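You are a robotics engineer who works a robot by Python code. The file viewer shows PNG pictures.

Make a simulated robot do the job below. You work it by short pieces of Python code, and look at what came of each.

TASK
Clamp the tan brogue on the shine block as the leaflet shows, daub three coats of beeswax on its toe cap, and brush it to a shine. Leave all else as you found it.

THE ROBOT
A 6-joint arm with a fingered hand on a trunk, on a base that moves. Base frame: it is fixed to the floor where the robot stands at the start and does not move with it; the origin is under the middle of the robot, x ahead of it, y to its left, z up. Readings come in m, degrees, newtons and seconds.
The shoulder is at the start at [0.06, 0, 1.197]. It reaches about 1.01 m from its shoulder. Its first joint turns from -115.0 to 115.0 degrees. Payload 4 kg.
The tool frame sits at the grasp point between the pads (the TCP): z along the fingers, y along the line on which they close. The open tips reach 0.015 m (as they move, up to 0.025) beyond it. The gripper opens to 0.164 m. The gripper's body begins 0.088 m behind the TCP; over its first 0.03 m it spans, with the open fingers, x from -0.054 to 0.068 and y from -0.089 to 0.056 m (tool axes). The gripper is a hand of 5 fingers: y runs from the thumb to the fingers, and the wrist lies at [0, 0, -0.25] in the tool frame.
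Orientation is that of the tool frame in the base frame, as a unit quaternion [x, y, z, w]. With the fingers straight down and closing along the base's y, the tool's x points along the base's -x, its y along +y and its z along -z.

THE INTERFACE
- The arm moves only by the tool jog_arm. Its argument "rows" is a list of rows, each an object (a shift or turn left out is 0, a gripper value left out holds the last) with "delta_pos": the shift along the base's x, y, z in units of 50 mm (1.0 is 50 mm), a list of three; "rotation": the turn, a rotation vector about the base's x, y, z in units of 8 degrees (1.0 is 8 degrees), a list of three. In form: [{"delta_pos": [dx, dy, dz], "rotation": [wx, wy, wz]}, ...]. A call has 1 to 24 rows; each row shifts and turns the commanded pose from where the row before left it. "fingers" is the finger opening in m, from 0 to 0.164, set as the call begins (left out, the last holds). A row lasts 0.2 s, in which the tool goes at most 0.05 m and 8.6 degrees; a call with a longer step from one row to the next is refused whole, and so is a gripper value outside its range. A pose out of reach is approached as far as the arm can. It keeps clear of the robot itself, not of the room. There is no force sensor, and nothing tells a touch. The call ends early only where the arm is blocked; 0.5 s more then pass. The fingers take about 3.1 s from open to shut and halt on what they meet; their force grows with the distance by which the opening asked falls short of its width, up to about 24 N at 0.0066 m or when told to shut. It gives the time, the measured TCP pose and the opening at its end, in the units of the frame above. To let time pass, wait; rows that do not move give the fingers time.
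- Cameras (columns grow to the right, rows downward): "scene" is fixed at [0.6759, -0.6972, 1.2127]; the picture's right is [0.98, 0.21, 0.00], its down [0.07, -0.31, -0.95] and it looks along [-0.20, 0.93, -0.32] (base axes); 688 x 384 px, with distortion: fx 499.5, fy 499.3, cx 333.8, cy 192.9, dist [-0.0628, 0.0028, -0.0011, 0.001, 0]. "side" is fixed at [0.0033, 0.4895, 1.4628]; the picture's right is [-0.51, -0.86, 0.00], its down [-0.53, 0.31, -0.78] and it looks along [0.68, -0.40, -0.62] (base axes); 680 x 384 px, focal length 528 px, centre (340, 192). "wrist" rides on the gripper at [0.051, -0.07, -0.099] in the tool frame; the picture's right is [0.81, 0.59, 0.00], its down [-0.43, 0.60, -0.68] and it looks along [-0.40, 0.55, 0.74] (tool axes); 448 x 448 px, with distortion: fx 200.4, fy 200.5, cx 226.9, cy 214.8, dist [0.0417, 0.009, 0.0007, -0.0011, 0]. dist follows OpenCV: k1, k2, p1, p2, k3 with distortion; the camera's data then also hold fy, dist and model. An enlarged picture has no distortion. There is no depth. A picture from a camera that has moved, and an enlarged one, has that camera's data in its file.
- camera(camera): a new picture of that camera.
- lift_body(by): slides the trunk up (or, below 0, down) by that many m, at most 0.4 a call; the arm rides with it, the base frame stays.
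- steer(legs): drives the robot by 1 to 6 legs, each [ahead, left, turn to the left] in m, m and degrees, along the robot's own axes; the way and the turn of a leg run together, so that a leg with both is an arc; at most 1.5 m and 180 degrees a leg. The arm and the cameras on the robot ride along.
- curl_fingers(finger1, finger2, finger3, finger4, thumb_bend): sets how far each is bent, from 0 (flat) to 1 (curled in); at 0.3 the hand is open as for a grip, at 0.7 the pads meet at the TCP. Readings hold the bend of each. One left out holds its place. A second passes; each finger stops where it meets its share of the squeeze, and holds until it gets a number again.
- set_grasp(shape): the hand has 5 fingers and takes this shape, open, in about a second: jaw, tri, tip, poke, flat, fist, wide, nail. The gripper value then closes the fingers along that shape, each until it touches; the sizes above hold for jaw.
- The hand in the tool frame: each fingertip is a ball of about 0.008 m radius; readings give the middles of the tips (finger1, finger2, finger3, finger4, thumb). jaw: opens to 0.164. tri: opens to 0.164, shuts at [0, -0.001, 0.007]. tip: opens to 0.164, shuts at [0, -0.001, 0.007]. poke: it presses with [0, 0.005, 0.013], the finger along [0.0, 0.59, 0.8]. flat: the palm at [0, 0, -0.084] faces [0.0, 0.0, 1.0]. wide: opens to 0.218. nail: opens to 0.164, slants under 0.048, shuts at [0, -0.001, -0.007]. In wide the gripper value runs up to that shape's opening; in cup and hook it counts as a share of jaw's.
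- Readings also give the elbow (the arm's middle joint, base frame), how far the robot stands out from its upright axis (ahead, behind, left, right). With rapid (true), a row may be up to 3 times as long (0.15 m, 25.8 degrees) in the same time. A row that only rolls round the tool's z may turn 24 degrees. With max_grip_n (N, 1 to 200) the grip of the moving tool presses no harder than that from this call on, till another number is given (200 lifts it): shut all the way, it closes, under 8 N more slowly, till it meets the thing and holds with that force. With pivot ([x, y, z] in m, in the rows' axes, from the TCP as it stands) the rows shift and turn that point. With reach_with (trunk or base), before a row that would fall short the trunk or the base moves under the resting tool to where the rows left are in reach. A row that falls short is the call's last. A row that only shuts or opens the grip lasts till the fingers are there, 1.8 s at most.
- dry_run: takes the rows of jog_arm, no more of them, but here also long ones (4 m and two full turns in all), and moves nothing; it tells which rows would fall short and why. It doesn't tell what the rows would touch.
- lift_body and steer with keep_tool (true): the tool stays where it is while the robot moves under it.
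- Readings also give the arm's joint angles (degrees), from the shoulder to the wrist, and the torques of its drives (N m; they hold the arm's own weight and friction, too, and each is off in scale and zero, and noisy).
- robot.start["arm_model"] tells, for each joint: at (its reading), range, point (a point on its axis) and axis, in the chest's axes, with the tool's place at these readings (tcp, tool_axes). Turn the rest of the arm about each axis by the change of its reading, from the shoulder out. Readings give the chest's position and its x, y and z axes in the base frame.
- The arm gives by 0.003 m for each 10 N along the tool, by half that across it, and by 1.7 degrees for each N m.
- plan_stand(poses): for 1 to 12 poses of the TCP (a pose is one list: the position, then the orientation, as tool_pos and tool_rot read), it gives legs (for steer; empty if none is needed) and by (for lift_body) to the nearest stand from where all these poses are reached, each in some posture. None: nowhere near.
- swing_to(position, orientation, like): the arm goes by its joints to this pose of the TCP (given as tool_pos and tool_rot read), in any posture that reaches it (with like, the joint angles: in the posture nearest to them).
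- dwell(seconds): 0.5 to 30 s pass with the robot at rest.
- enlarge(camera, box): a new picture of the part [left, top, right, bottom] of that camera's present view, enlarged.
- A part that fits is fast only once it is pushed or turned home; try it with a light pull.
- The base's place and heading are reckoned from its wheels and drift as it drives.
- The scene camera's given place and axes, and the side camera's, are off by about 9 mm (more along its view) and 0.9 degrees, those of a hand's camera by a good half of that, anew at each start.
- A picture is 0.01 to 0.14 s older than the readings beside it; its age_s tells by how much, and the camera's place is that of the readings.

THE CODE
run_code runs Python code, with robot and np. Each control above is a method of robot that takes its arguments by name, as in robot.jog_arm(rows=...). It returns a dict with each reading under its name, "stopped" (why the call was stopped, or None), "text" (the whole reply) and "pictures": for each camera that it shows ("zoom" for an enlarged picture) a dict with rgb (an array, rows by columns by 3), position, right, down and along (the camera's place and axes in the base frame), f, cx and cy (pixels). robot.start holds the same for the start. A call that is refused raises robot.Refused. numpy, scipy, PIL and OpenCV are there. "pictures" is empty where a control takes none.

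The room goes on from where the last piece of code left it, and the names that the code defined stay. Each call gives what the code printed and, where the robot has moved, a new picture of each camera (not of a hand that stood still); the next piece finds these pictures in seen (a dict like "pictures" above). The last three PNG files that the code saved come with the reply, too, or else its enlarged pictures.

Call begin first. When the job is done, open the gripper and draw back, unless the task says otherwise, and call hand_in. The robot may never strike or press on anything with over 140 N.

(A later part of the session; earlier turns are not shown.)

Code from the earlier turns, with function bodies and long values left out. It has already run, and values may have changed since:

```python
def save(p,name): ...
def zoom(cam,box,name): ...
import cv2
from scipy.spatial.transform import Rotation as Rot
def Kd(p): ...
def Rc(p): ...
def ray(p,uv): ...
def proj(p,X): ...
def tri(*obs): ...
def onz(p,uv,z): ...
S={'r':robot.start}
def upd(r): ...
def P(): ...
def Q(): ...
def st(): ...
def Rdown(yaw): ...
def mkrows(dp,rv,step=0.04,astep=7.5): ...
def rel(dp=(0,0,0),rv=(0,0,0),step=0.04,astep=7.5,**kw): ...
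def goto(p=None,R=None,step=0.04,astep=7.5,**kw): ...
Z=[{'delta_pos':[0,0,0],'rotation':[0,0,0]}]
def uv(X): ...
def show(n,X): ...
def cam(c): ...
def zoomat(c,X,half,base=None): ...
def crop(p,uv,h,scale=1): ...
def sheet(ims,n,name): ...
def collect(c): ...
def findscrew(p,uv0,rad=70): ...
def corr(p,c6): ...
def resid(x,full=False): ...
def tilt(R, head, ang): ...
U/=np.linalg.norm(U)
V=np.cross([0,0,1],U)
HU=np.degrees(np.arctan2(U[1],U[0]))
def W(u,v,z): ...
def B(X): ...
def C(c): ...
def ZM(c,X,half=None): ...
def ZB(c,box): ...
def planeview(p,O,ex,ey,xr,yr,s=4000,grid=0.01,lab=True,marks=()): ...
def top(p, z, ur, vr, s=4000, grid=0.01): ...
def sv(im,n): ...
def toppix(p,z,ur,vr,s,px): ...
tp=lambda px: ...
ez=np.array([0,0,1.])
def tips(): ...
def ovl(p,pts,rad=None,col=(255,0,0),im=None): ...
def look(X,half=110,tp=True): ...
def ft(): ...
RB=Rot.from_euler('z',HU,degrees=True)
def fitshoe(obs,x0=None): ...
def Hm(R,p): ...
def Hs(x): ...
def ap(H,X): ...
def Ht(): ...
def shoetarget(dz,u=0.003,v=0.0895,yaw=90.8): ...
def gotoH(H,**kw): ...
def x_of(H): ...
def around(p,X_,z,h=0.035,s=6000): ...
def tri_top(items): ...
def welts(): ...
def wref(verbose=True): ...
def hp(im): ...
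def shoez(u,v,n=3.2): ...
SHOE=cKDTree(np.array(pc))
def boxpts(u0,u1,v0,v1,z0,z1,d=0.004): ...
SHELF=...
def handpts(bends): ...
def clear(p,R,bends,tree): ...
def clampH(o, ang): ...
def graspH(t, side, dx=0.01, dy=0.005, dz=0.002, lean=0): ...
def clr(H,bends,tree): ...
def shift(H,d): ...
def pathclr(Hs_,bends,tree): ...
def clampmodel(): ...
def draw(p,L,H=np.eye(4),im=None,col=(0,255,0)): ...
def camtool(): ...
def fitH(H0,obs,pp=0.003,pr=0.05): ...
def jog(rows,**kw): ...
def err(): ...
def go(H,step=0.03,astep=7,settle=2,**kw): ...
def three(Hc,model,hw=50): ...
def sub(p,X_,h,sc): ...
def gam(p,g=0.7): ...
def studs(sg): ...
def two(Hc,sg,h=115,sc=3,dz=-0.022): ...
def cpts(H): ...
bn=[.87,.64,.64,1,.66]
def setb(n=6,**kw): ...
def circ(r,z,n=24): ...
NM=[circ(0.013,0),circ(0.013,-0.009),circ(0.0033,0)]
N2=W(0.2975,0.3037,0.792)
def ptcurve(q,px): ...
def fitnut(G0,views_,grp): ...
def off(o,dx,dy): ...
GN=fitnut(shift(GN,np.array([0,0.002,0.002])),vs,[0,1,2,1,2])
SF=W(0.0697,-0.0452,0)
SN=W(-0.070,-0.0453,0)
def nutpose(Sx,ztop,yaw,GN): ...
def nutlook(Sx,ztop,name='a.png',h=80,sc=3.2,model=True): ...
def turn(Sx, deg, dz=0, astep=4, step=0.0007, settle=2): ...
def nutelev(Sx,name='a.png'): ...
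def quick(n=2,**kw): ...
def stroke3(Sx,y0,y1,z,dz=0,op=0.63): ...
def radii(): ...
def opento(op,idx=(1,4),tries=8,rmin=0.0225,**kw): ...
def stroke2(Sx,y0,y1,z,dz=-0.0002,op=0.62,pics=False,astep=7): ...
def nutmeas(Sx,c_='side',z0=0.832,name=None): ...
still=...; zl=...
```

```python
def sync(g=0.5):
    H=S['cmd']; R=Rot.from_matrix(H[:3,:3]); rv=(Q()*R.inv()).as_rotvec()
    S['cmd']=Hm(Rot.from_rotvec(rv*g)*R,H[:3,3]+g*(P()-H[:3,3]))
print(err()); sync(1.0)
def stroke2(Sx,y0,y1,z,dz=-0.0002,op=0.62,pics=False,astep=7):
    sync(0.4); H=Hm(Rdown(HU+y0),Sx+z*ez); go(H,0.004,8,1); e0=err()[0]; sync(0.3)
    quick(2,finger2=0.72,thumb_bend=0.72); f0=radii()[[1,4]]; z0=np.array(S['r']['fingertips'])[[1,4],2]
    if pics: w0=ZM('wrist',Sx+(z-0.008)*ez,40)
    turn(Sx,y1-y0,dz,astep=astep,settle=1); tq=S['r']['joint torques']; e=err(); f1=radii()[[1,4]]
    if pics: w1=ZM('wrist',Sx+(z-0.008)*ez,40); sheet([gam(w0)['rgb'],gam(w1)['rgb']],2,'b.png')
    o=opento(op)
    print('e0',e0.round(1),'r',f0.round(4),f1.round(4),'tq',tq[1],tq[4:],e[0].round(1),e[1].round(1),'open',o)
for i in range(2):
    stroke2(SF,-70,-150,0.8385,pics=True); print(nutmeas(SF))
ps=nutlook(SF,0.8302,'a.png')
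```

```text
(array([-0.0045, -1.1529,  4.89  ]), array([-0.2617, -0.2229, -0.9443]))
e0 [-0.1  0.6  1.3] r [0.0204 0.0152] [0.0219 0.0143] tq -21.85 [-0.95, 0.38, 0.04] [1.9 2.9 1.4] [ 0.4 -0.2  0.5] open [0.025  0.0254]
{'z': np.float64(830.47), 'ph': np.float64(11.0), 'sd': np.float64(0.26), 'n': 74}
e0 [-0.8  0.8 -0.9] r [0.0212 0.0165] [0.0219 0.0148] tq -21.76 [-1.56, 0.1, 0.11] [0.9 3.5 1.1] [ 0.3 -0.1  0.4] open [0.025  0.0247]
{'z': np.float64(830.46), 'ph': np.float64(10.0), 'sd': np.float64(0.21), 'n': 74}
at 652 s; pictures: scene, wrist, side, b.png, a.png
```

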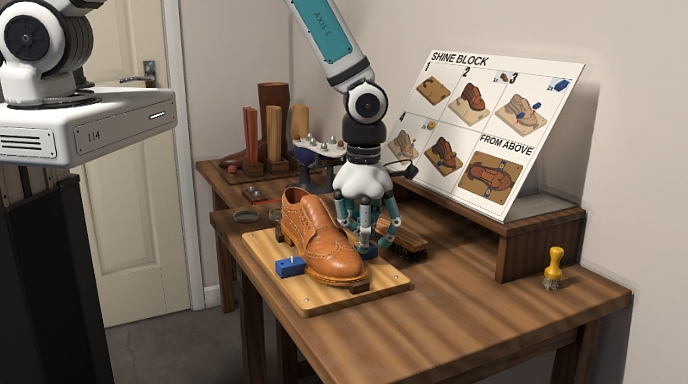

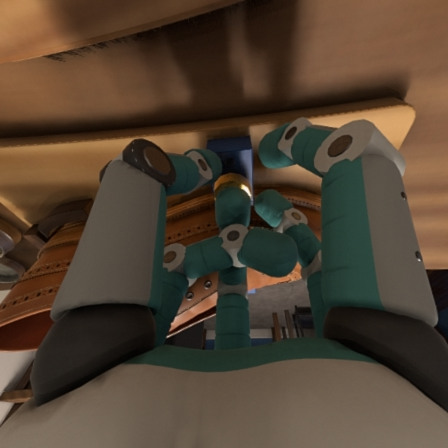

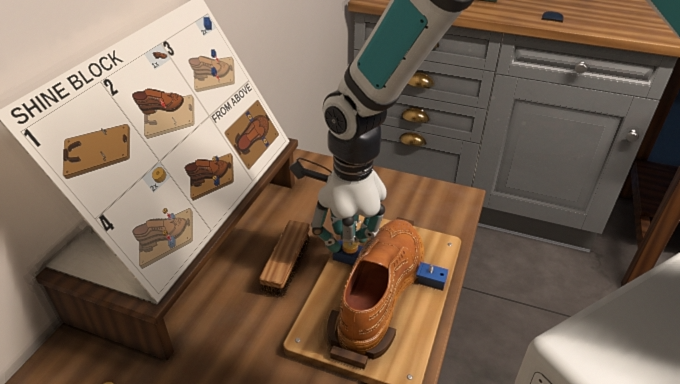

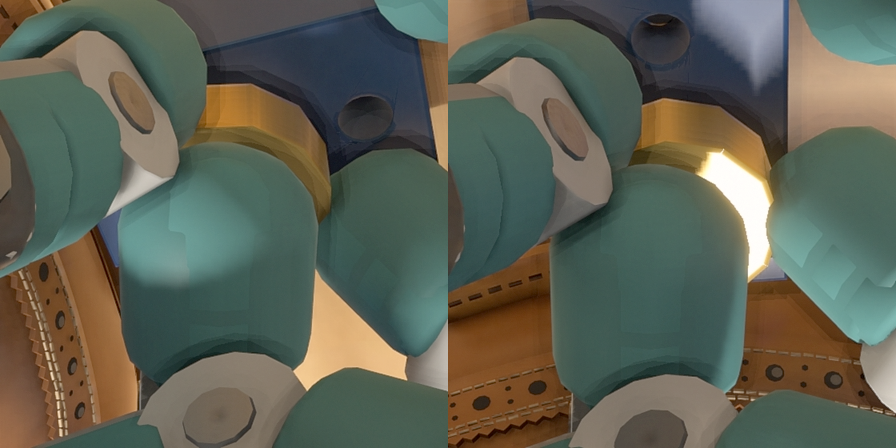

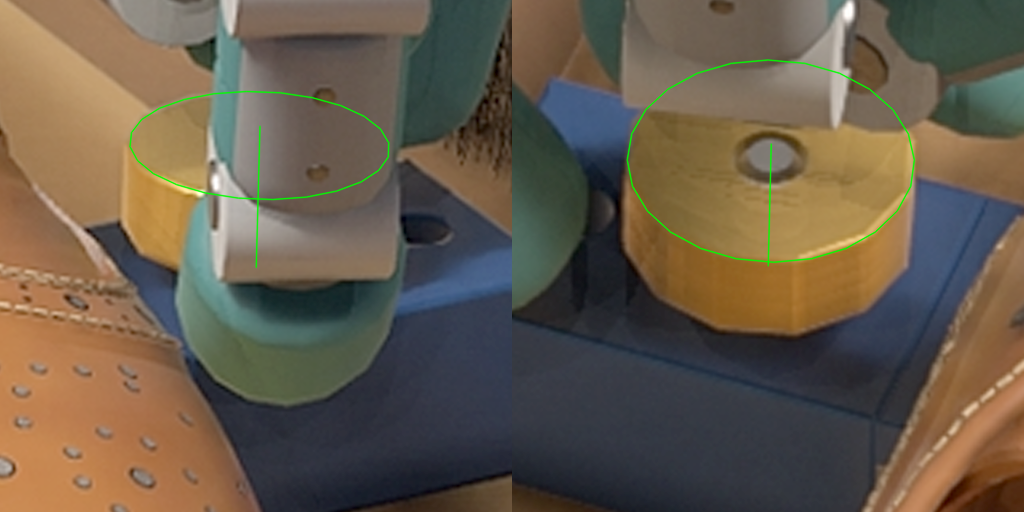

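```python
go(shift(S['cmd'],0.02*ez),0.005); go(shift(S['cmd'],0.07*ez+0.01*U),0.02); sync()
print(nutmeas(SF))
def to3():
    setb(finger1=0.45,finger2=0.5,thumb_bend=0.5); setb(10,finger3=0.5); setb(finger3=0.5); setb(10,finger1=0.87); setb(finger1=0.87); setb(finger2=0.62,finger3=0.62,thumb_bend=0.62); ft()
to3()
jog(Z,max_grip_n=24)
def snug(Sx,y0,y1,z):
    sync(0.4); go(Hm(Rdown(HU+y0),Sx+(z+0.02)*ez),0.015); sync(0.4); go(Hm(Rdown(HU+y0),Sx+z*ez),0.004); print('e0',err()[0].round(1))
    quick(3,finger2=0.74,finger3=0.74,thumb_bend=0.74); print(radii().round(4),np.array(S['r']['fingertips'])[:,2],S['r']['joint torques'])
    for k in range(4):
        turn(Sx,(y1-y0)/4,0,astep=2.5,settle=1); print(S['r']['joint torques'],err()[1].round(1),radii()[[1,2,4]].round(4))
    print(opento(0.62,(1,2,4)))
    go(shift(S['cmd'],0.02*ez),0.005); go(shift(S['cmd'],0.04*ez),0.015); print(nutmeas(Sx))
snug(SF,-64,-88,0.8375)
nutelev(SF)
```

```text
{'z': np.float64(830.48), 'ph': np.float64(10.0), 'sd': np.float64(0.19), 'n': 68}
w 0.0255 bend [0.86, 0.62, 0.62, 1.0, 0.62]
[[-0.0125  0.0044 -0.019 ]
 [ 0.0149  0.021   0.0076]
 [-0.0149  0.0202  0.0063]
 [ 0.0203  0.0072 -0.0478]
 [ 0.0006 -0.0239  0.0067]]
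e0 [-0.6 -0.1 -0.8]
[0.0133 0.0207 0.0187 0.0215 0.0159] [-0.019   0.0103  0.01   -0.0478  0.0111] [0.81, -21.24, 0.81, -8.73, -0.43, -1.39, -0.06]
[1.98, -22.05, 0.56, -8.94, -0.45, -1.36, -0.07] [0.3 0.3 0.1] [0.0208 0.0187 0.0159]
[0.59, -20.28, 0.58, -7.35, -0.4, -0.93, -0.15] [ 0.1 -0.  -0. ] [0.0211 0.0185 0.015 ]
[2.87, -20.75, 0.73, -7.29, -0.41, -1.04, -0.03] [0.3 0.2 0.1] [0.0211 0.0176 0.0156]
[2.45, -22.19, 0.77, -6.98, -0.37, -0.88, 0.05] [ 0.2 -0.1  0.1] [0.0213 0.017  0.0152]
[0.0243 0.0246 0.0243]
{'z': np.float64(830.48), 'ph': np.float64(10.0), 'sd': np.float64(0.21), 'n': 69}
at 693 s; pictures: scene, wrist, side, a.png
```

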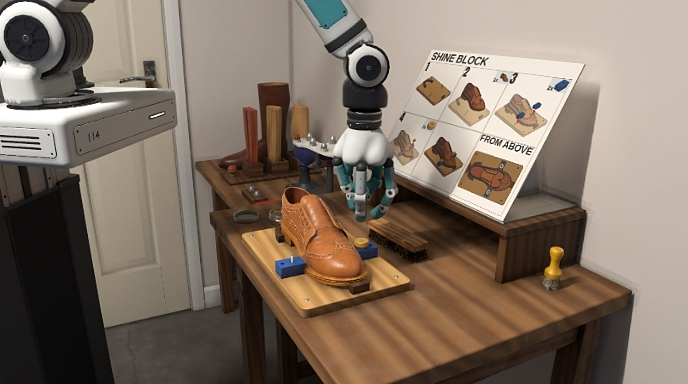

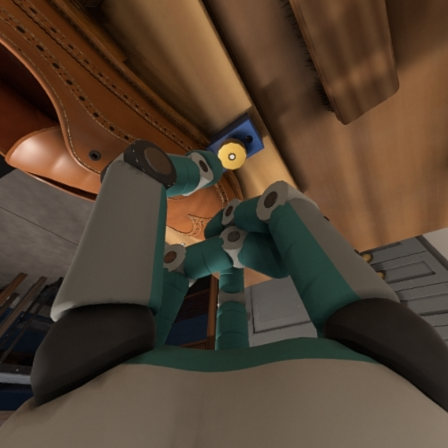

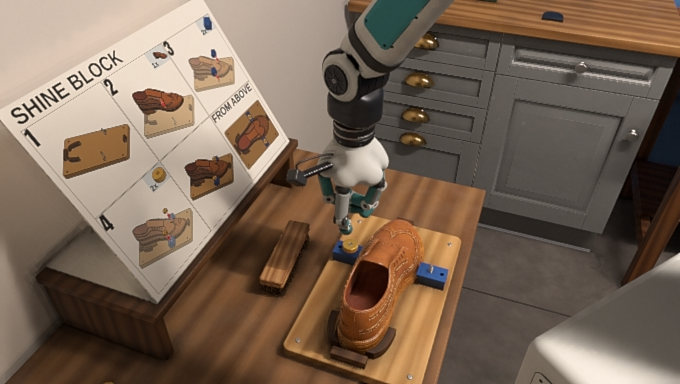

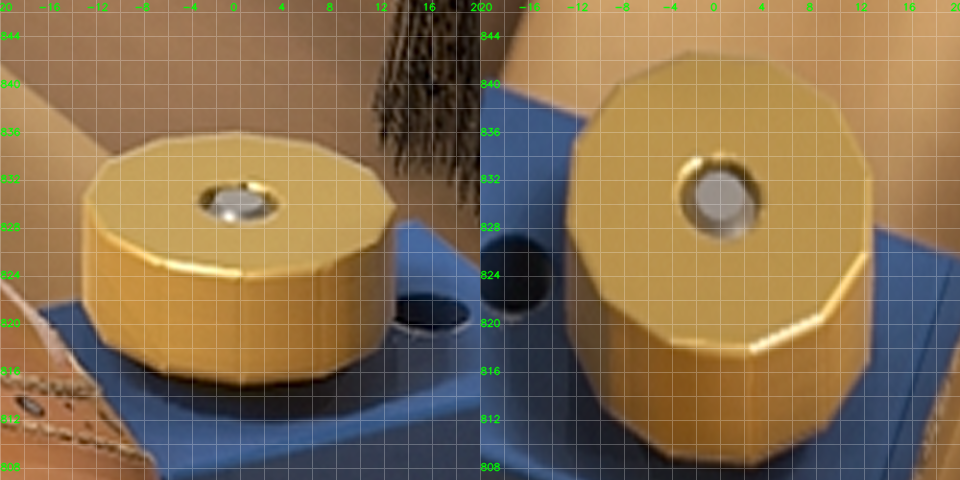

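```python
bo3=[.87,.6,.6,1,.6]
for yaw in range(-30,100,15): print(yaw,clear(N2+0.005*ez,Rdown(HU+yaw),bo3,SHELF).round())
Rn=Rdown(HU+55)
path=[S['cmd'],Hm(Rdown(HU-40),W(0.11,0.05,0.99)),Hm(Rdown(HU+30),W(0.14,0.28,0.97)),Hm(Rn,W(0.2,0.31,0.87)),Hm(Rn,N2+0.03*ez+0.004*V),Hm(Rn,N2+0.005*ez)]
print(pathclr(path,bo3,SHELF),pathclr(path,bo3,SHOE))
rows=[]
for A_,B_ in zip(path[:-1],path[1:]): rows+=mkrows(B_[:3,3]-A_[:3,3],Rot.from_matrix(B_[:3,:3]@A_[:3,:3].T).as_rotvec(),0.1,30)
print(robot.dry_run(rows=rows)['text'])
```

```text
-30 [52. 62. 13. 26. 79. 12. 96. 40.]
-15 [52. 74. 19. 19. 69. 12. 89. 40.]
0 [53. 82. 29. 14. 57. 13. 80. 40.]
15 [54. 87. 40. 11. 45. 12. 68. 40.]
30 [56. 91. 52. 12. 33. 12. 55. 40.]
45 [59. 93. 64. 16. 23. 12. 42. 40.]
60 [62. 93. 76. 23. 15. 12. 26. 40.]
75 [55. 92. 83. 32. 10. 12.  6. 40.]
90 [43. 88. 88. 43.  8. 12. -5. 40.]
[116.  96.  44.  15.  12.] [ 30.  96. 165. 174. 217.]
every row is in reach
fingertips at the last pose, as now bent (base frame): [[0.524, 0.563, 0.816], [0.495, 0.577, 0.79], [0.524, 0.579, 0.79], [0.491, 0.563, 0.844], [0.513, 0.534, 0.79]]
at 693 s; pictures: scene, wrist, side
```

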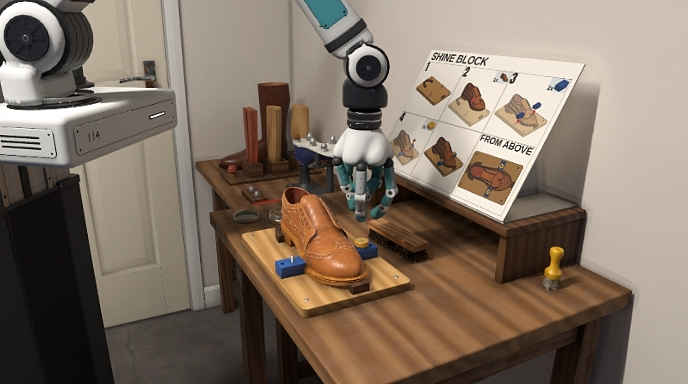

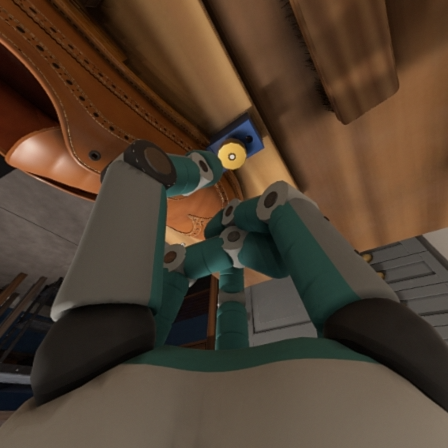

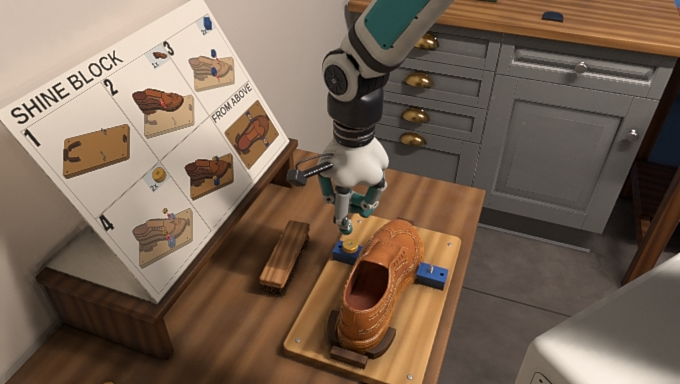

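```python
jog(Z,max_grip_n=10); setb(finger2=0.595,finger3=0.595,thumb_bend=0.595)
Rn=Rdown(HU+35)
path=[S['cmd'],Hm(Rdown(HU-40),W(0.11,0.05,0.99)),Hm(Rdown(HU+30),W(0.14,0.28,0.97)),Hm(Rn,W(0.2,0.305,0.87)),Hm(Rn,N2+0.028*ez+0.002*V)]
for H in path[1:]:
    go(H,0.02); sync(0.4)
st(); print(err())
w=ZM('wrist',N2,45); b_=B(N2); sv(top(gam(w),0.792,(b_[0]-0.025,b_[0]+0.025),(b_[1]-0.025,b_[1]+0.025),9000,0.005),'a.png')
a=ZM('scene',N2+0.04*ez); sv(ovl(a,tips(),0.008),'b.png')
```

```text
t 703.9 pos [0.5105, 0.5607, 0.8204] rot [0.138, 0.99, 0.001, 0.0] w 0.0297 j [-51.1, 75.0, 0.0, 46.6, 0.1, 58.2, -23.1] bend [0.86, 0.59, 0.59, 1.0, 0.59]
(array([-0.021 ,  0.6858,  0.24  ]), array([ 0.0468, -0.0504, -0.0162]))
at 704 s; pictures: scene, wrist, side, a.png, b.png
```

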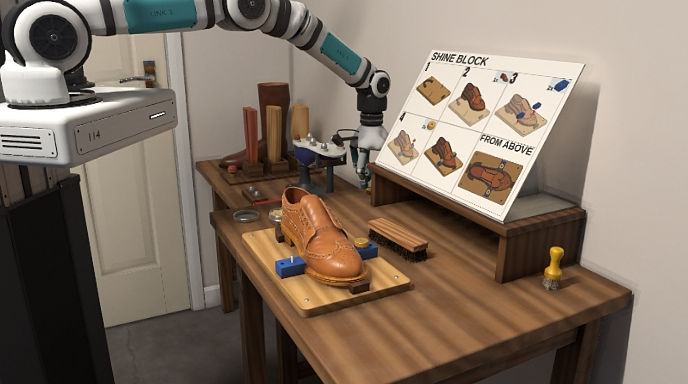

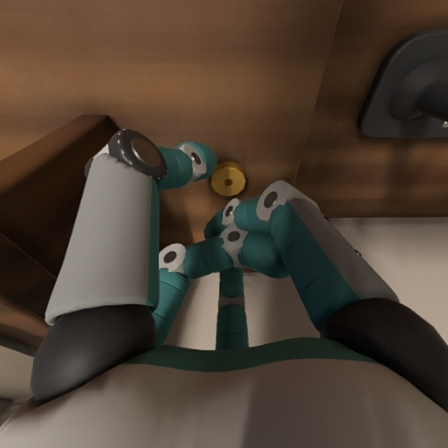

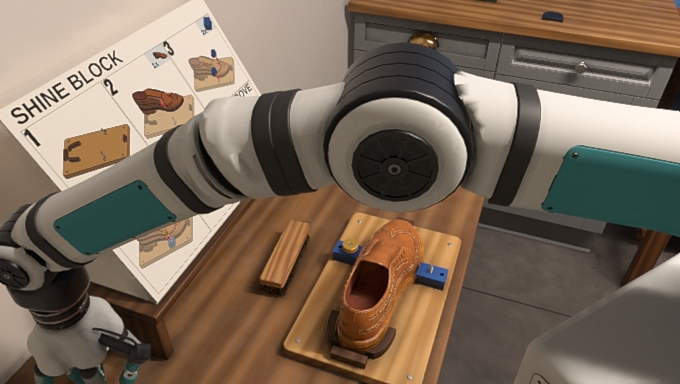

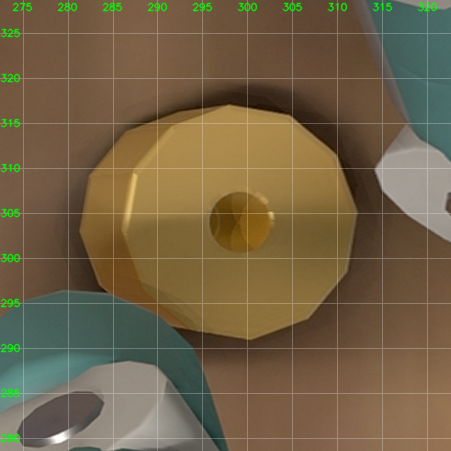

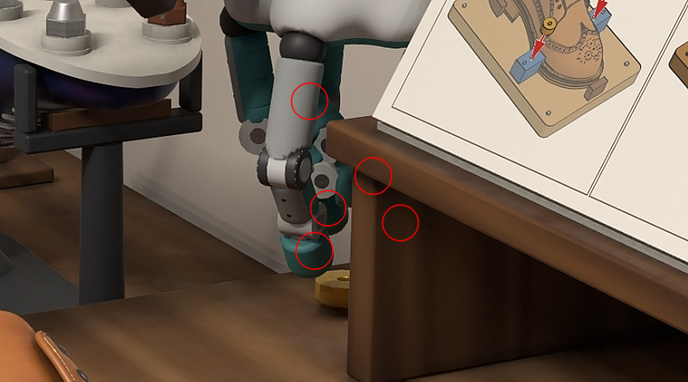

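```python
N2=W(0.2987,0.304,0.792)
go(Hm(Rn,N2+0.0045*ez-Rn.apply([0,0.001,0])),0.004); print(err())
r=setb(finger2=0.625,finger3=0.625,thumb_bend=0.625); ft()
r=setb(finger2=0.72,finger3=0.72,thumb_bend=0.72); ft()
go(shift(S['cmd'],0.012*ez),0.004); go(Hm(Rn,W(0.22,0.305,0.86)),0.012); sync(0.4); ft()
w=ZM('wrist',P()-0.008*ez,45); sv(gam(w)['rgb'],'c.png')
go(Hm(Rn,W(0.12,0.22,0.97)),0.025); go(Hm(Rdown(HU+10),W(0.08,-0.05,0.98)),0.025); sync(0.4)
NV=[]
for yaw in (10,-58,-150):
    go(Hm(Rdown(HU+yaw),W(0.08,-0.2,0.94)),0.02,7,3); sync(0.5)
    for c_ in ('scene','side'):
        X_=S['cmd'][:3,3]-0.014*ez
        p=gam(sub(ZM(c_,X_),X_,80,2.4)); NV.append((p,S['cmd'].copy()))
ft()
sheet([p['rgb'] for p,_ in NV[0::2]]+[p['rgb'] for p,_ in NV[1::2]],3,'a.png')
```

```text
(array([ 0.0416,  0.3359, -1.9   ]), array([ 0.0781, -0.0839, -0.027 ]))
w 0.0247 bend [0.86, 0.62, 0.64, 1.0, 0.62]
[[-0.0125  0.0044 -0.019 ]
 [ 0.0132  0.0201  0.0062]
 [-0.0108  0.0157  0.0058]
 [ 0.0203  0.0072 -0.0478]
 [ 0.     -0.0239  0.0065]]
w 0.0247 bend [0.86, 0.63, 0.65, 1.0, 0.7]
[[-0.0125  0.0044 -0.019 ]
 [ 0.0122  0.0163  0.0096]
 [-0.0101  0.0149  0.0081]
 [ 0.0203  0.0072 -0.0478]
 [ 0.0006 -0.0178  0.0111]]
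w 0.0245 bend [0.86, 0.63, 0.64, 1.0, 0.7]
[[-0.0125  0.0044 -0.019 ]
 [ 0.0122  0.0163  0.0096]
 [-0.0101  0.0149  0.0081]
 [ 0.0203  0.0072 -0.0478]
 [ 0.0001 -0.0159  0.0124]]
w 0.0246 bend [0.86, 0.63, 0.64, 1.0, 0.7]
[[-0.0125  0.0044 -0.019 ]
 [ 0.0122  0.0163  0.0096]
 [-0.0101  0.0149  0.0081]
 [ 0.0203  0.0072 -0.0478]
 [ 0.0001 -0.0159  0.0124]]
at 729 s; pictures: scene, wrist, side, c.png, a.png
```

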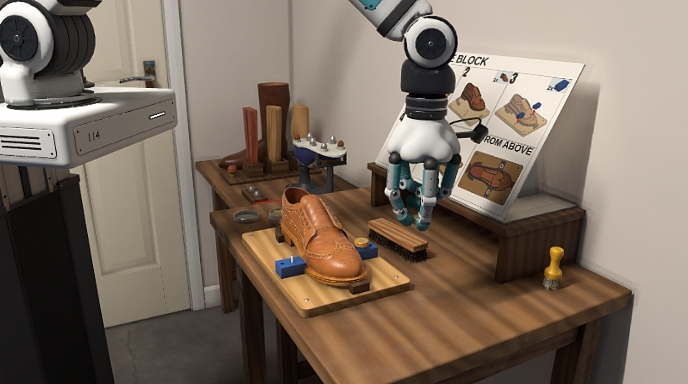

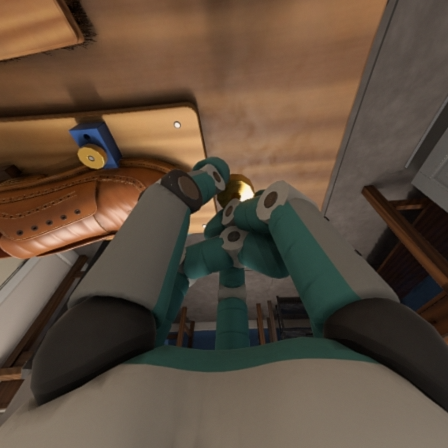

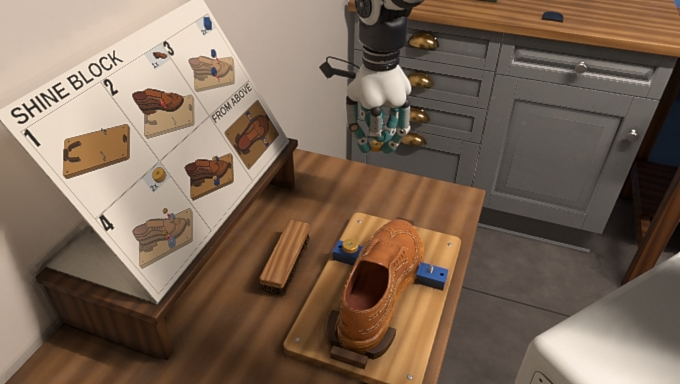

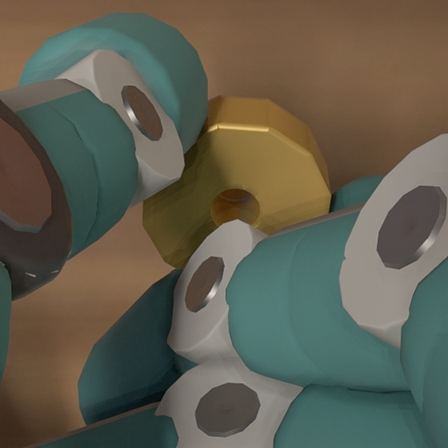

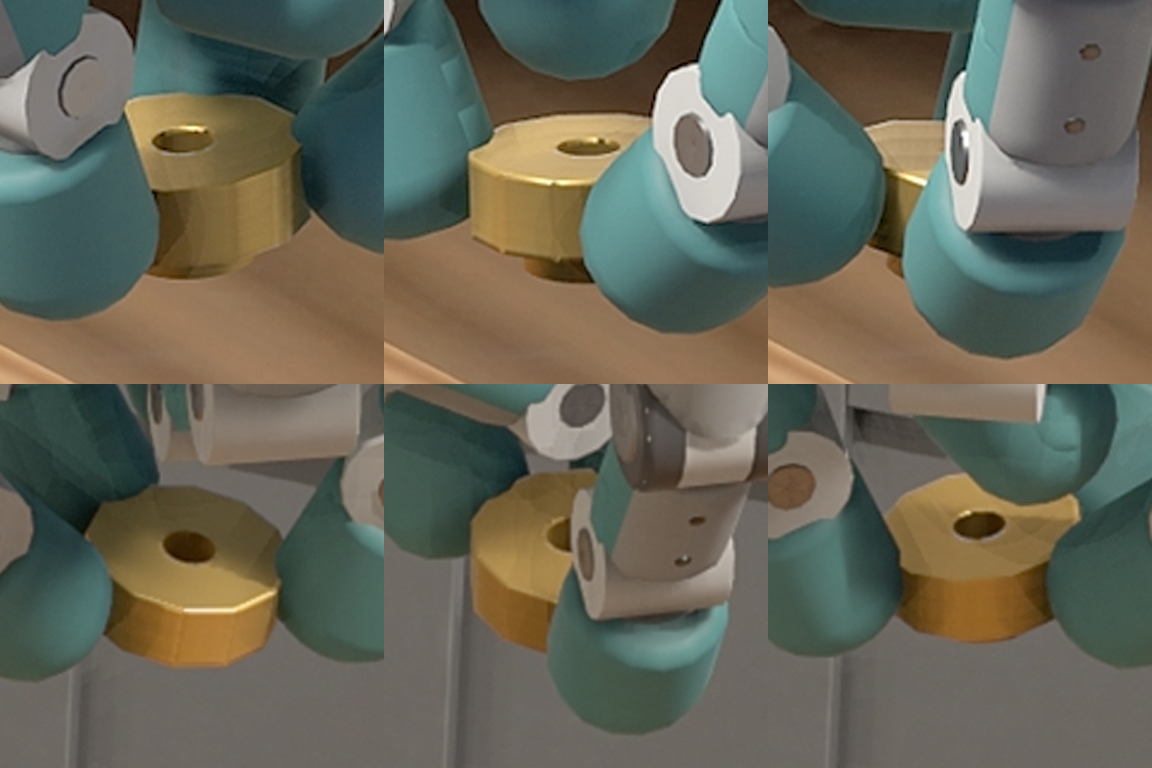

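```python
vs=[(NV[0][0],NV[0][1],off(dict(hole=(182,141),top=[(135,98),(205,95),(262,100),(292,116),(298,146),(272,168),(222,184),(165,191)],bot=[(306,222),(282,243),(228,260),(170,268)]),0,0)),
(NV[2][0],NV[2][1],off(dict(hole=(588,147),top=[(470,157),(498,130),(545,118),(600,114),(645,117),(482,170),(525,181),(583,184)],bot=[(470,232),(482,245),(527,256),(580,260)]),384,0)),
(NV[1][0],NV[1][1],off(dict(hole=(189,547),top=[(158,486),(205,487),(247,502),(277,528),(276,590),(240,608),(186,612),(140,598),(90,535),(105,502)],bot=[(268,640),(230,664),(178,666),(130,650)]),0,384)),
(NV[3][0],NV[3][1],off(dict(top=[(600,472),(545,474),(490,500),(472,530),(480,563),(520,592)],bot=[(474,600),(490,625),(535,648)]),384,384)),
(NV[5][0],NV[5][1],off(dict(hole=(980,523),top=[(940,478),(903,495),(887,525),(912,570),(960,579),(1010,575),(1050,557),(1078,520)],bot=[(903,618),(945,638),(995,640),(1045,622)]),768,384))]
GN2=fitnut(GN,vs,[0,1,0,1,2])
sheet([draw(p,NM,H@GN2) for p,H in NV[0::2]+NV[1::2]],3,'a.png')
for yaw in list(range(-140,-85,10))+list(range(90,145,10)): print(yaw,clr(nutpose(SN,0.834,yaw,GN2),bn,SHOE)[:7])
```

```text
rms 0.2196382595696345 r,h [0.0127 0.0088] nuis [-0.0012 -0.0004 -0.0004 -0.0005 -0.0009 -0.0005 -0.0002 -0.0013  0.0008]
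in tool [0.0011 0.0013 0.0083] axis [ 0.0525 -0.1266 -0.9906] tilt 7.875048727677595
-140 [21. 21. 35. 34.  1. 60. 65.]
-130 [19. 18. 34. 34.  5. 60. 59.]
-120 [16. 15. 33. 34. 10. 61. 53.]
-110 [14. 12. 32. 33. 15. 61. 48.]
-100 [13.  7. 30. 32. 18. 60. 45.]
-90 [12.  3. 28. 30. 21. 60. 44.]
90 [ 11.  29.  -1.  11.  16.  37. 102.]
100 [ 12.  31.   6.   9.  13.  37. 101.]
110 [13. 33. 12.  7. 10. 39. 99.]
120 [15. 34. 16.  7.  7. 40. 97.]
130 [18. 35. 19.  7.  4. 42. 94.]
140 [20. 35. 22.  9.  1. 44. 92.]
at 729 s; pictures: a.png
```

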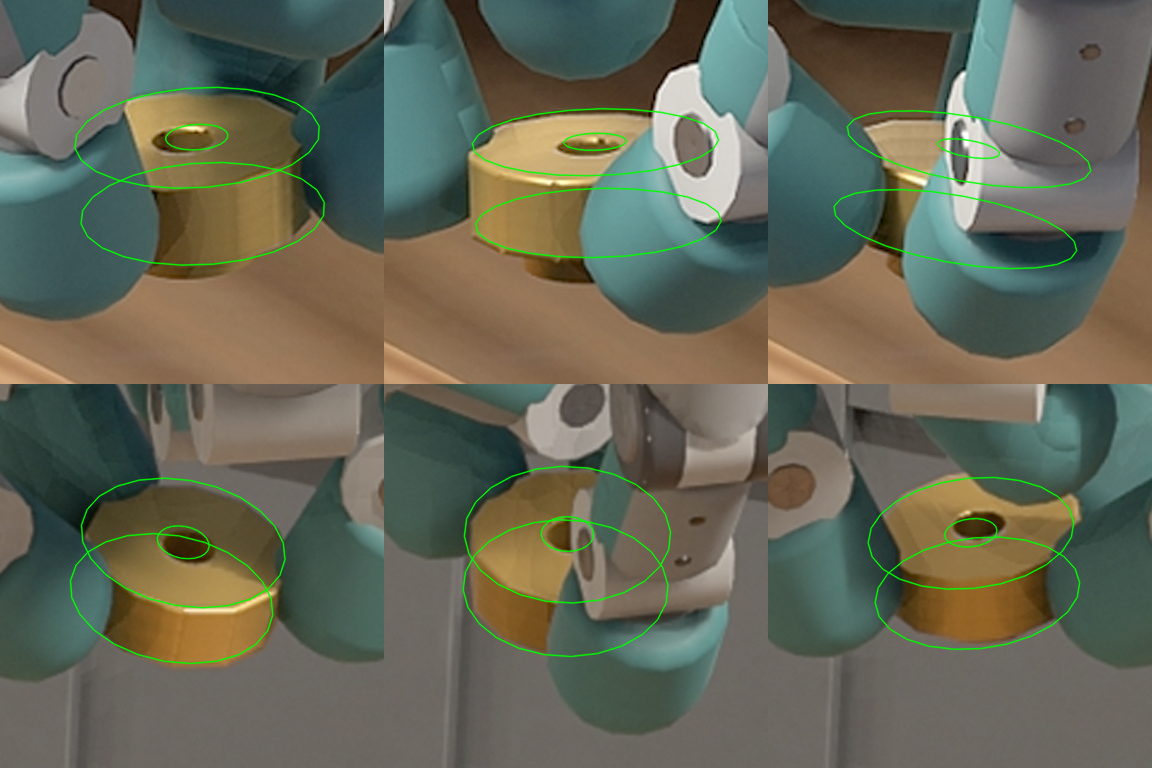

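```python
go(Hm(Rdown(HU-110),W(0.0,-0.17,0.96)),0.02); sync(0.4)
go(nutpose(SN,0.93,-110,GN2),0.015); sync(0.4); st()
go(nutpose(SN,0.865,-110,GN2),0.012); sync(0.4); go(nutpose(SN,0.849,-110,GN2),0.003,7,3); print(err()); st()
ps=nutlook(SN,0.849)
```

```text
t 733.0 pos [0.4467, 0.0555, 0.9391] rot [0.984, 0.166, 0.016, -0.069] w 0.0246 j [-2.7, 18.7, 0.0, 131.7, 16.8, 29.6, 59.0] bend [0.86, 0.63, 0.64, 1.0, 0.7]
(array([-1.2621, -0.025 , -0.2848]), array([-0.227 ,  0.0492, -0.0128]))
t 736.6 pos [0.4454, 0.0545, 0.857] rot [0.984, 0.166, 0.016, -0.065] w 0.0246 j [-3.0, 31.6, 0.0, 130.0, 24.2, 19.0, 50.9] bend [0.86, 0.63, 0.64, 1.0, 0.7]
at 737 s; pictures: scene, wrist, side, a.png
```

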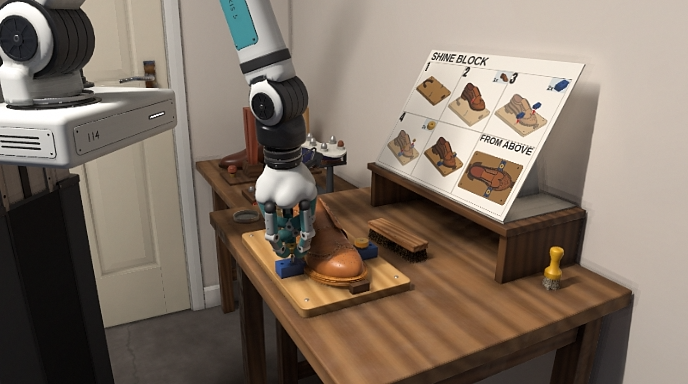

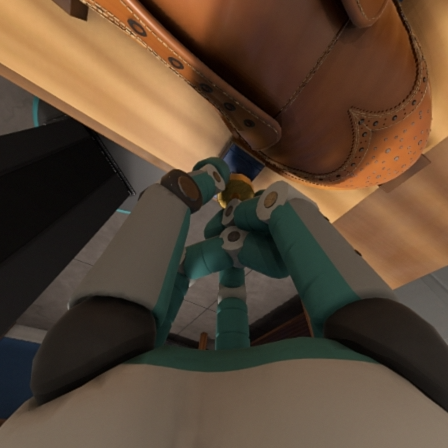

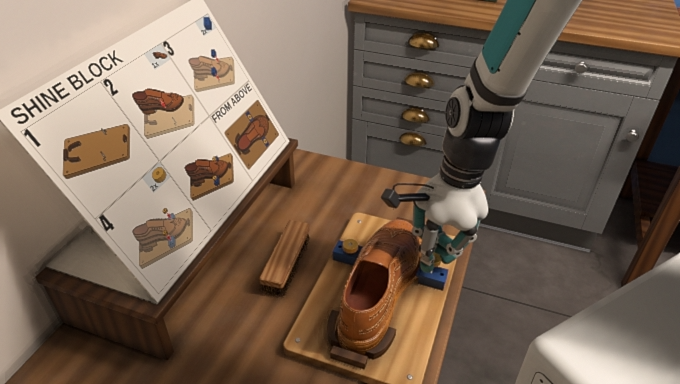

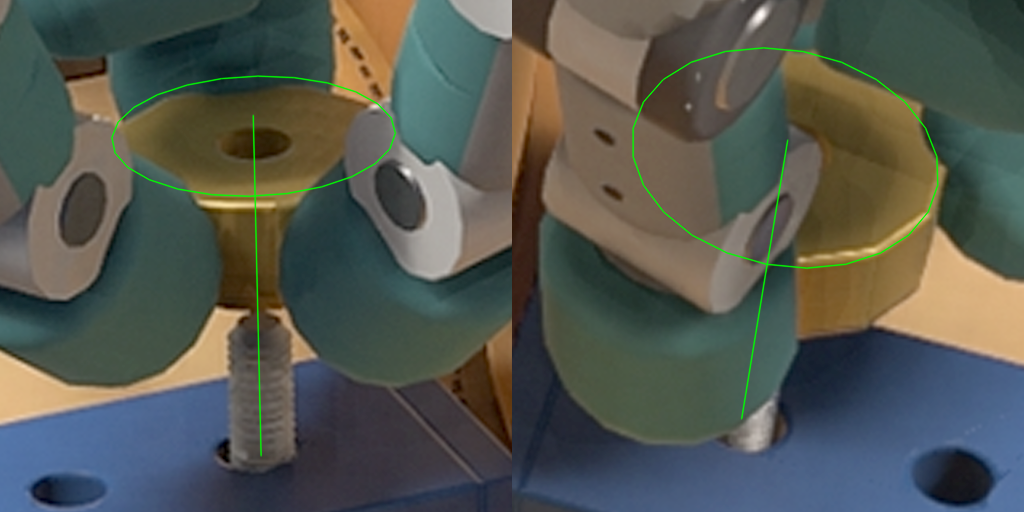

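```python
vs=[(ps[0],S['cmd'],off(dict(hole=(256,144),top=[(165,92),(330,93),(195,200),(245,206),(300,200)]),0,0)),
(ps[1],S['cmd'],off(dict(top=[(795,57),(860,77),(910,115),(945,170),(930,215),(885,255),(830,262)],bot=[(918,288),(870,325),(805,333)]),512,0))]
G3=fitnut(GN2,vs,[0,0]); Hn=S['cmd']@G3; print(B(Hn[:3,3]),RB.inv().apply(Hn[:3,2]))
print(B(ap(Hn,np.array([0,0,-0.013]))))
```

```text
rms 0.19595522493084805 r,h [0.0126 0.0082] nuis [-0.  0. -0.]
in tool [0.0009 0.0017 0.0087] axis [ 0.0862 -0.1    -0.9912] tilt 7.585811940310476
[-0.0703 -0.0456  0.8484] [ 0.0226 -0.0365  0.9991]
[-0.0706 -0.0451  0.8355]
at 737 s; pictures: none, as the robot has not moved
```

```python
go(shift(S['cmd'],0.0006*U-0.0002*V-0.003*ez),0.001); go(shift(S['cmd'],-0.006*ez),0.0007,5,3); print(err()); ft(); print(S['r']['joint torques'])
ps=nutlook(SN,0.8394)
```

```text
(array([ 1.007 , -2.1613,  1.3152]), array([-0.3337, -0.1448, -0.1409]))
w 0.0243 bend [0.86, 0.63, 0.65, 1.0, 0.7]
[[-0.0125  0.0044 -0.019 ]
 [ 0.0122  0.0163  0.0096]
 [-0.0101  0.0149  0.0081]
 [ 0.0203  0.0072 -0.0478]
 [ 0.0001 -0.0159  0.0124]]
[-0.42, -15.89, 0.16, -3.39, -0.01, 0.31, -0.07]
at 740 s; pictures: scene, wrist, side, a.png
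```

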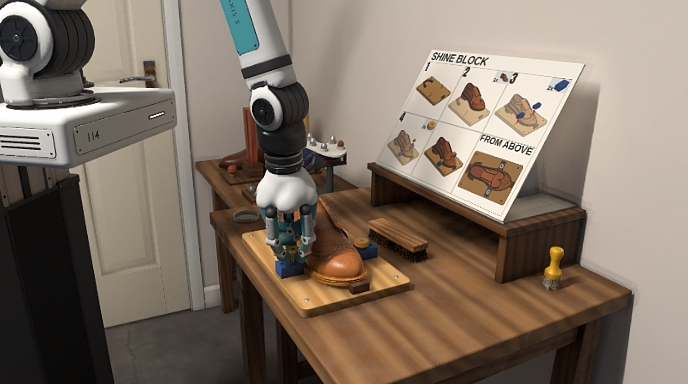

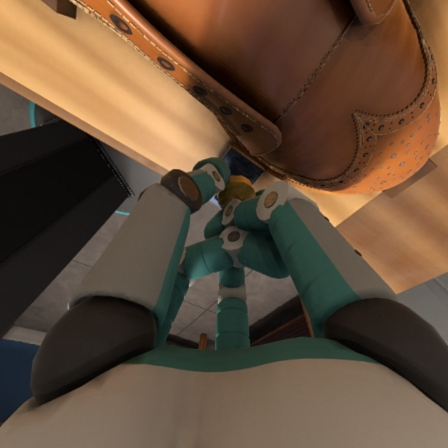

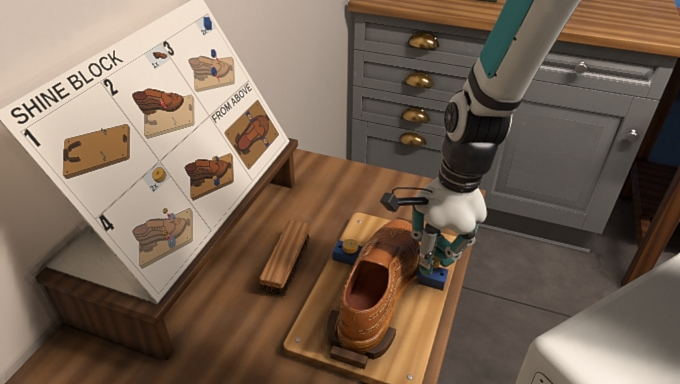

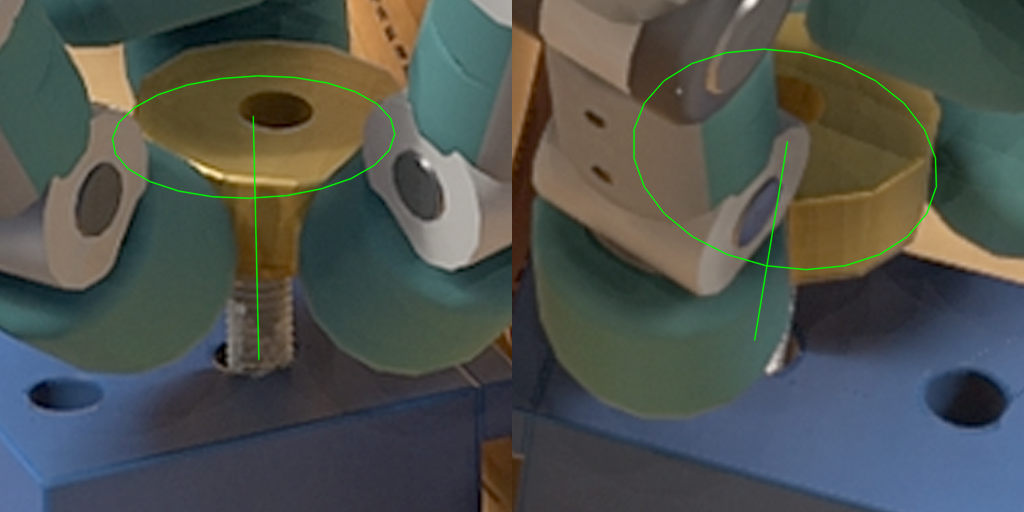

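```python
psj=ps
vs=[(ps[0],S['cmd'],off(dict(hole=(276,110),top=[(140,85),(190,52),(260,41),(330,48),(390,72),(175,158),(225,178),(298,183),(350,158)]),0,0)),
(ps[1],S['cmd'],off(dict(top=[(795,13),(938,112),(922,160),(870,192),(800,201)],bot=[(905,240),(860,272),(795,280)]),512,0))]
Gj=fitnut(GN2,vs,[0,0]); Hn=S['cmd']@Gj; print(B(Hn[:3,3]),RB.inv().apply(Hn[:3,2]),B(ap(Hn,np.array([0,0,-0.013]))))
go(shift(S['cmd'],0.010*ez),0.002,5,3); print(err()); ft()
ps=nutlook(SN,0.850,model=False)
w=gam(ZM('wrist',P()-0.008*ez,45)); sv(w['rgb'],'c.png')
```

```text
rms 0.23324657192031603 r,h [0.0123 0.0088] nuis [ 0. -0. -0.]
in tool [0.0023 0.0032 0.005 ] axis [ 0.0803 -0.0355 -0.9961] tilt 5.0390580761421235
[-0.0693 -0.048   0.8431] [-0.005  -0.0951  0.9955] [-0.0692 -0.0468  0.8302]
(array([-0.0642, -1.418 ,  0.2152]), array([-0.227 ,  0.0492, -0.0128]))
w 0.0245 bend [0.86, 0.63, 0.64, 1.0, 0.7]
[[-0.0125  0.0044 -0.019 ]
 [ 0.0122  0.0163  0.0096]
 [-0.0101  0.0149  0.0081]
 [ 0.0203  0.0072 -0.0478]
 [ 0.0001 -0.0159  0.0124]]
at 742 s; pictures: scene, wrist, side, a.png, c.png
```

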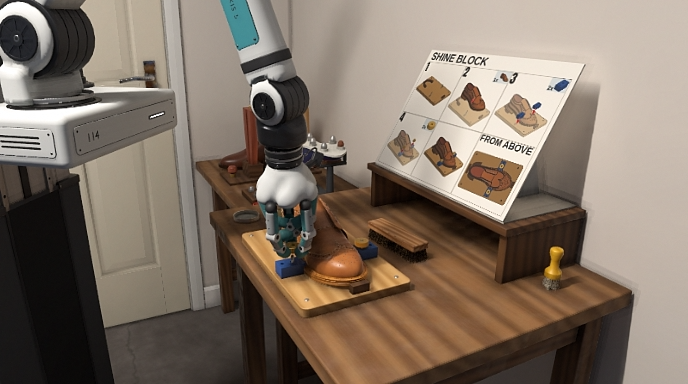

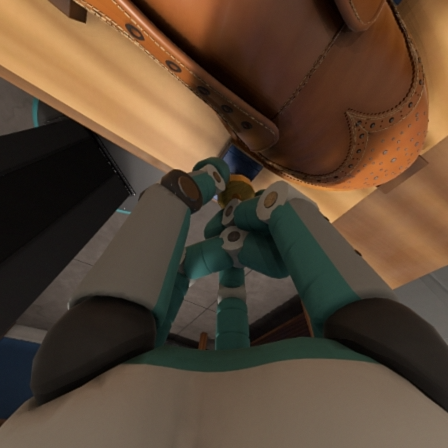

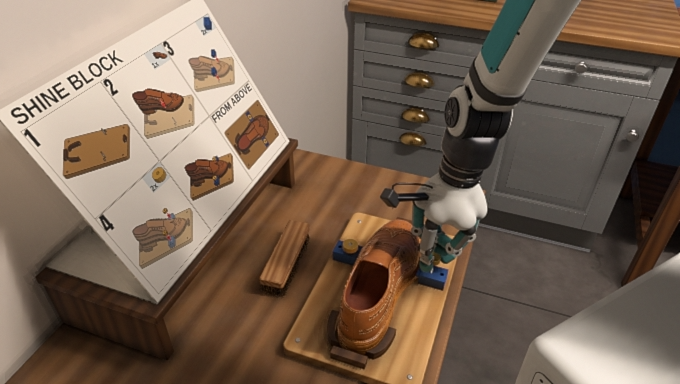

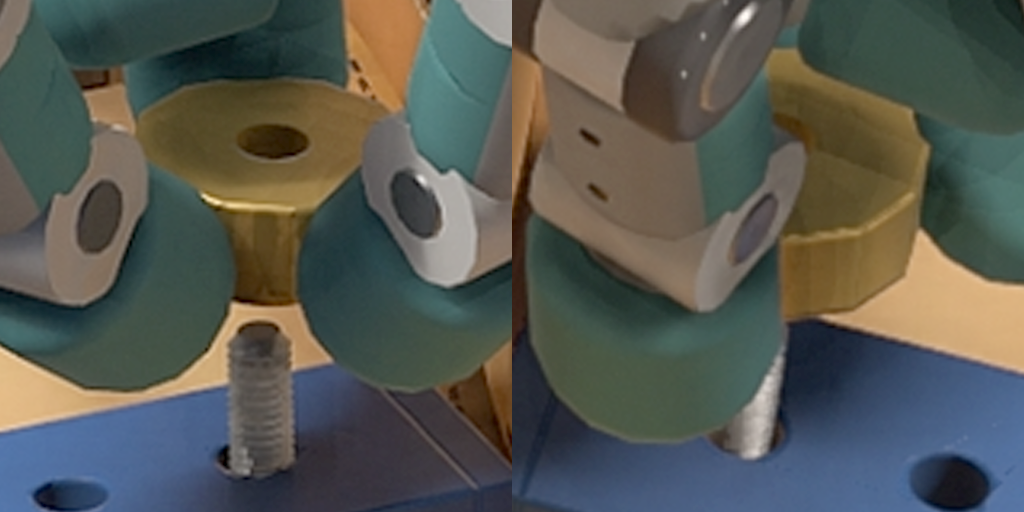

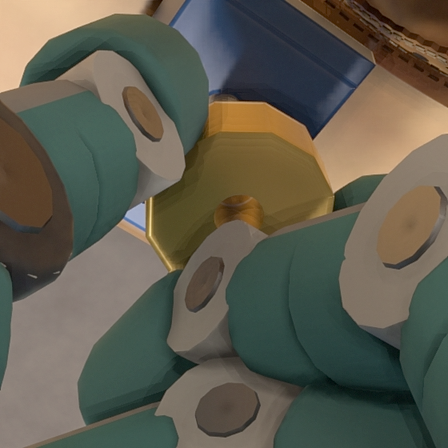

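```python
vs=[(ps[0],S['cmd'],off(dict(hole=(273,142),top=[(135,122),(180,88),(250,79),(315,82),(370,97),(175,178),(222,205),(298,211),(345,180)]),0,0)),
(ps[1],S['cmd'],off(dict(top=[(780,48),(912,108),(928,150),(913,197),(860,229),(785,238)],bot=[(905,272),(855,308),(785,320)]),512,0)),
(w,S['cmd'],off(dict(hole=(238,211),top=[(147,203),(215,135),(258,131),(298,143),(325,168),(333,205),(147,238),(172,268)],bot=[(215,102),(265,101),(300,118)]),0,0))]
G3=fitnut(GN2,vs,[0,0,1]); Hn=S['cmd']@G3; print(B(Hn[:3,3]),RB.inv().apply(Hn[:3,2]),B(ap(Hn,np.array([0,0,-0.013]))))
G3=fitnut(G3,vs[:2],[0,0]); Hn=S['cmd']@G3; print(B(Hn[:3,3]),RB.inv().apply(Hn[:3,2]),B(ap(Hn,np.array([0,0,-0.013]))))
```

```text
rms 0.3237571070213245 r,h [0.0125 0.009 ] nuis [-0.0003 -0.0003 -0.0005  0.0003  0.0003  0.0005]
in tool [0.0023 0.0022 0.0075] axis [ 0.1027 -0.0735 -0.992 ] tilt 7.256236604190343
[-0.0686 -0.0468  0.8507] [ 0.0291 -0.0669  0.9973] [-0.069  -0.046   0.8377]
rms 0.35419205789567476 r,h [0.0123 0.0091] nuis [-0. -0.  0.]
in tool [0.0018 0.0025 0.0079] axis [ 0.0977 -0.0716 -0.9926] tilt 6.95922396322052
[-0.0692 -0.0469  0.8503] [ 0.0237 -0.0671  0.9975] [-0.0695 -0.046   0.8373]
at 742 s; pictures: none, as the robot has not moved
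```

```python
GN2=G3
go(nutpose(SN,0.849,-110,GN2),0.001,1.0,2); go(shift(S['cmd'],-0.003*ez),0.001,1,3); print(err())
ps=nutlook(SN,0.846)
sheet([p['rgb'] for p in ps],2,'b.png')
```

```text
(array([ 0.135 , -2.9188, -1.9327]), array([ 0.0784,  0.01  , -0.2454]))
at 745 s; pictures: scene, wrist, side, a.png, b.png
```

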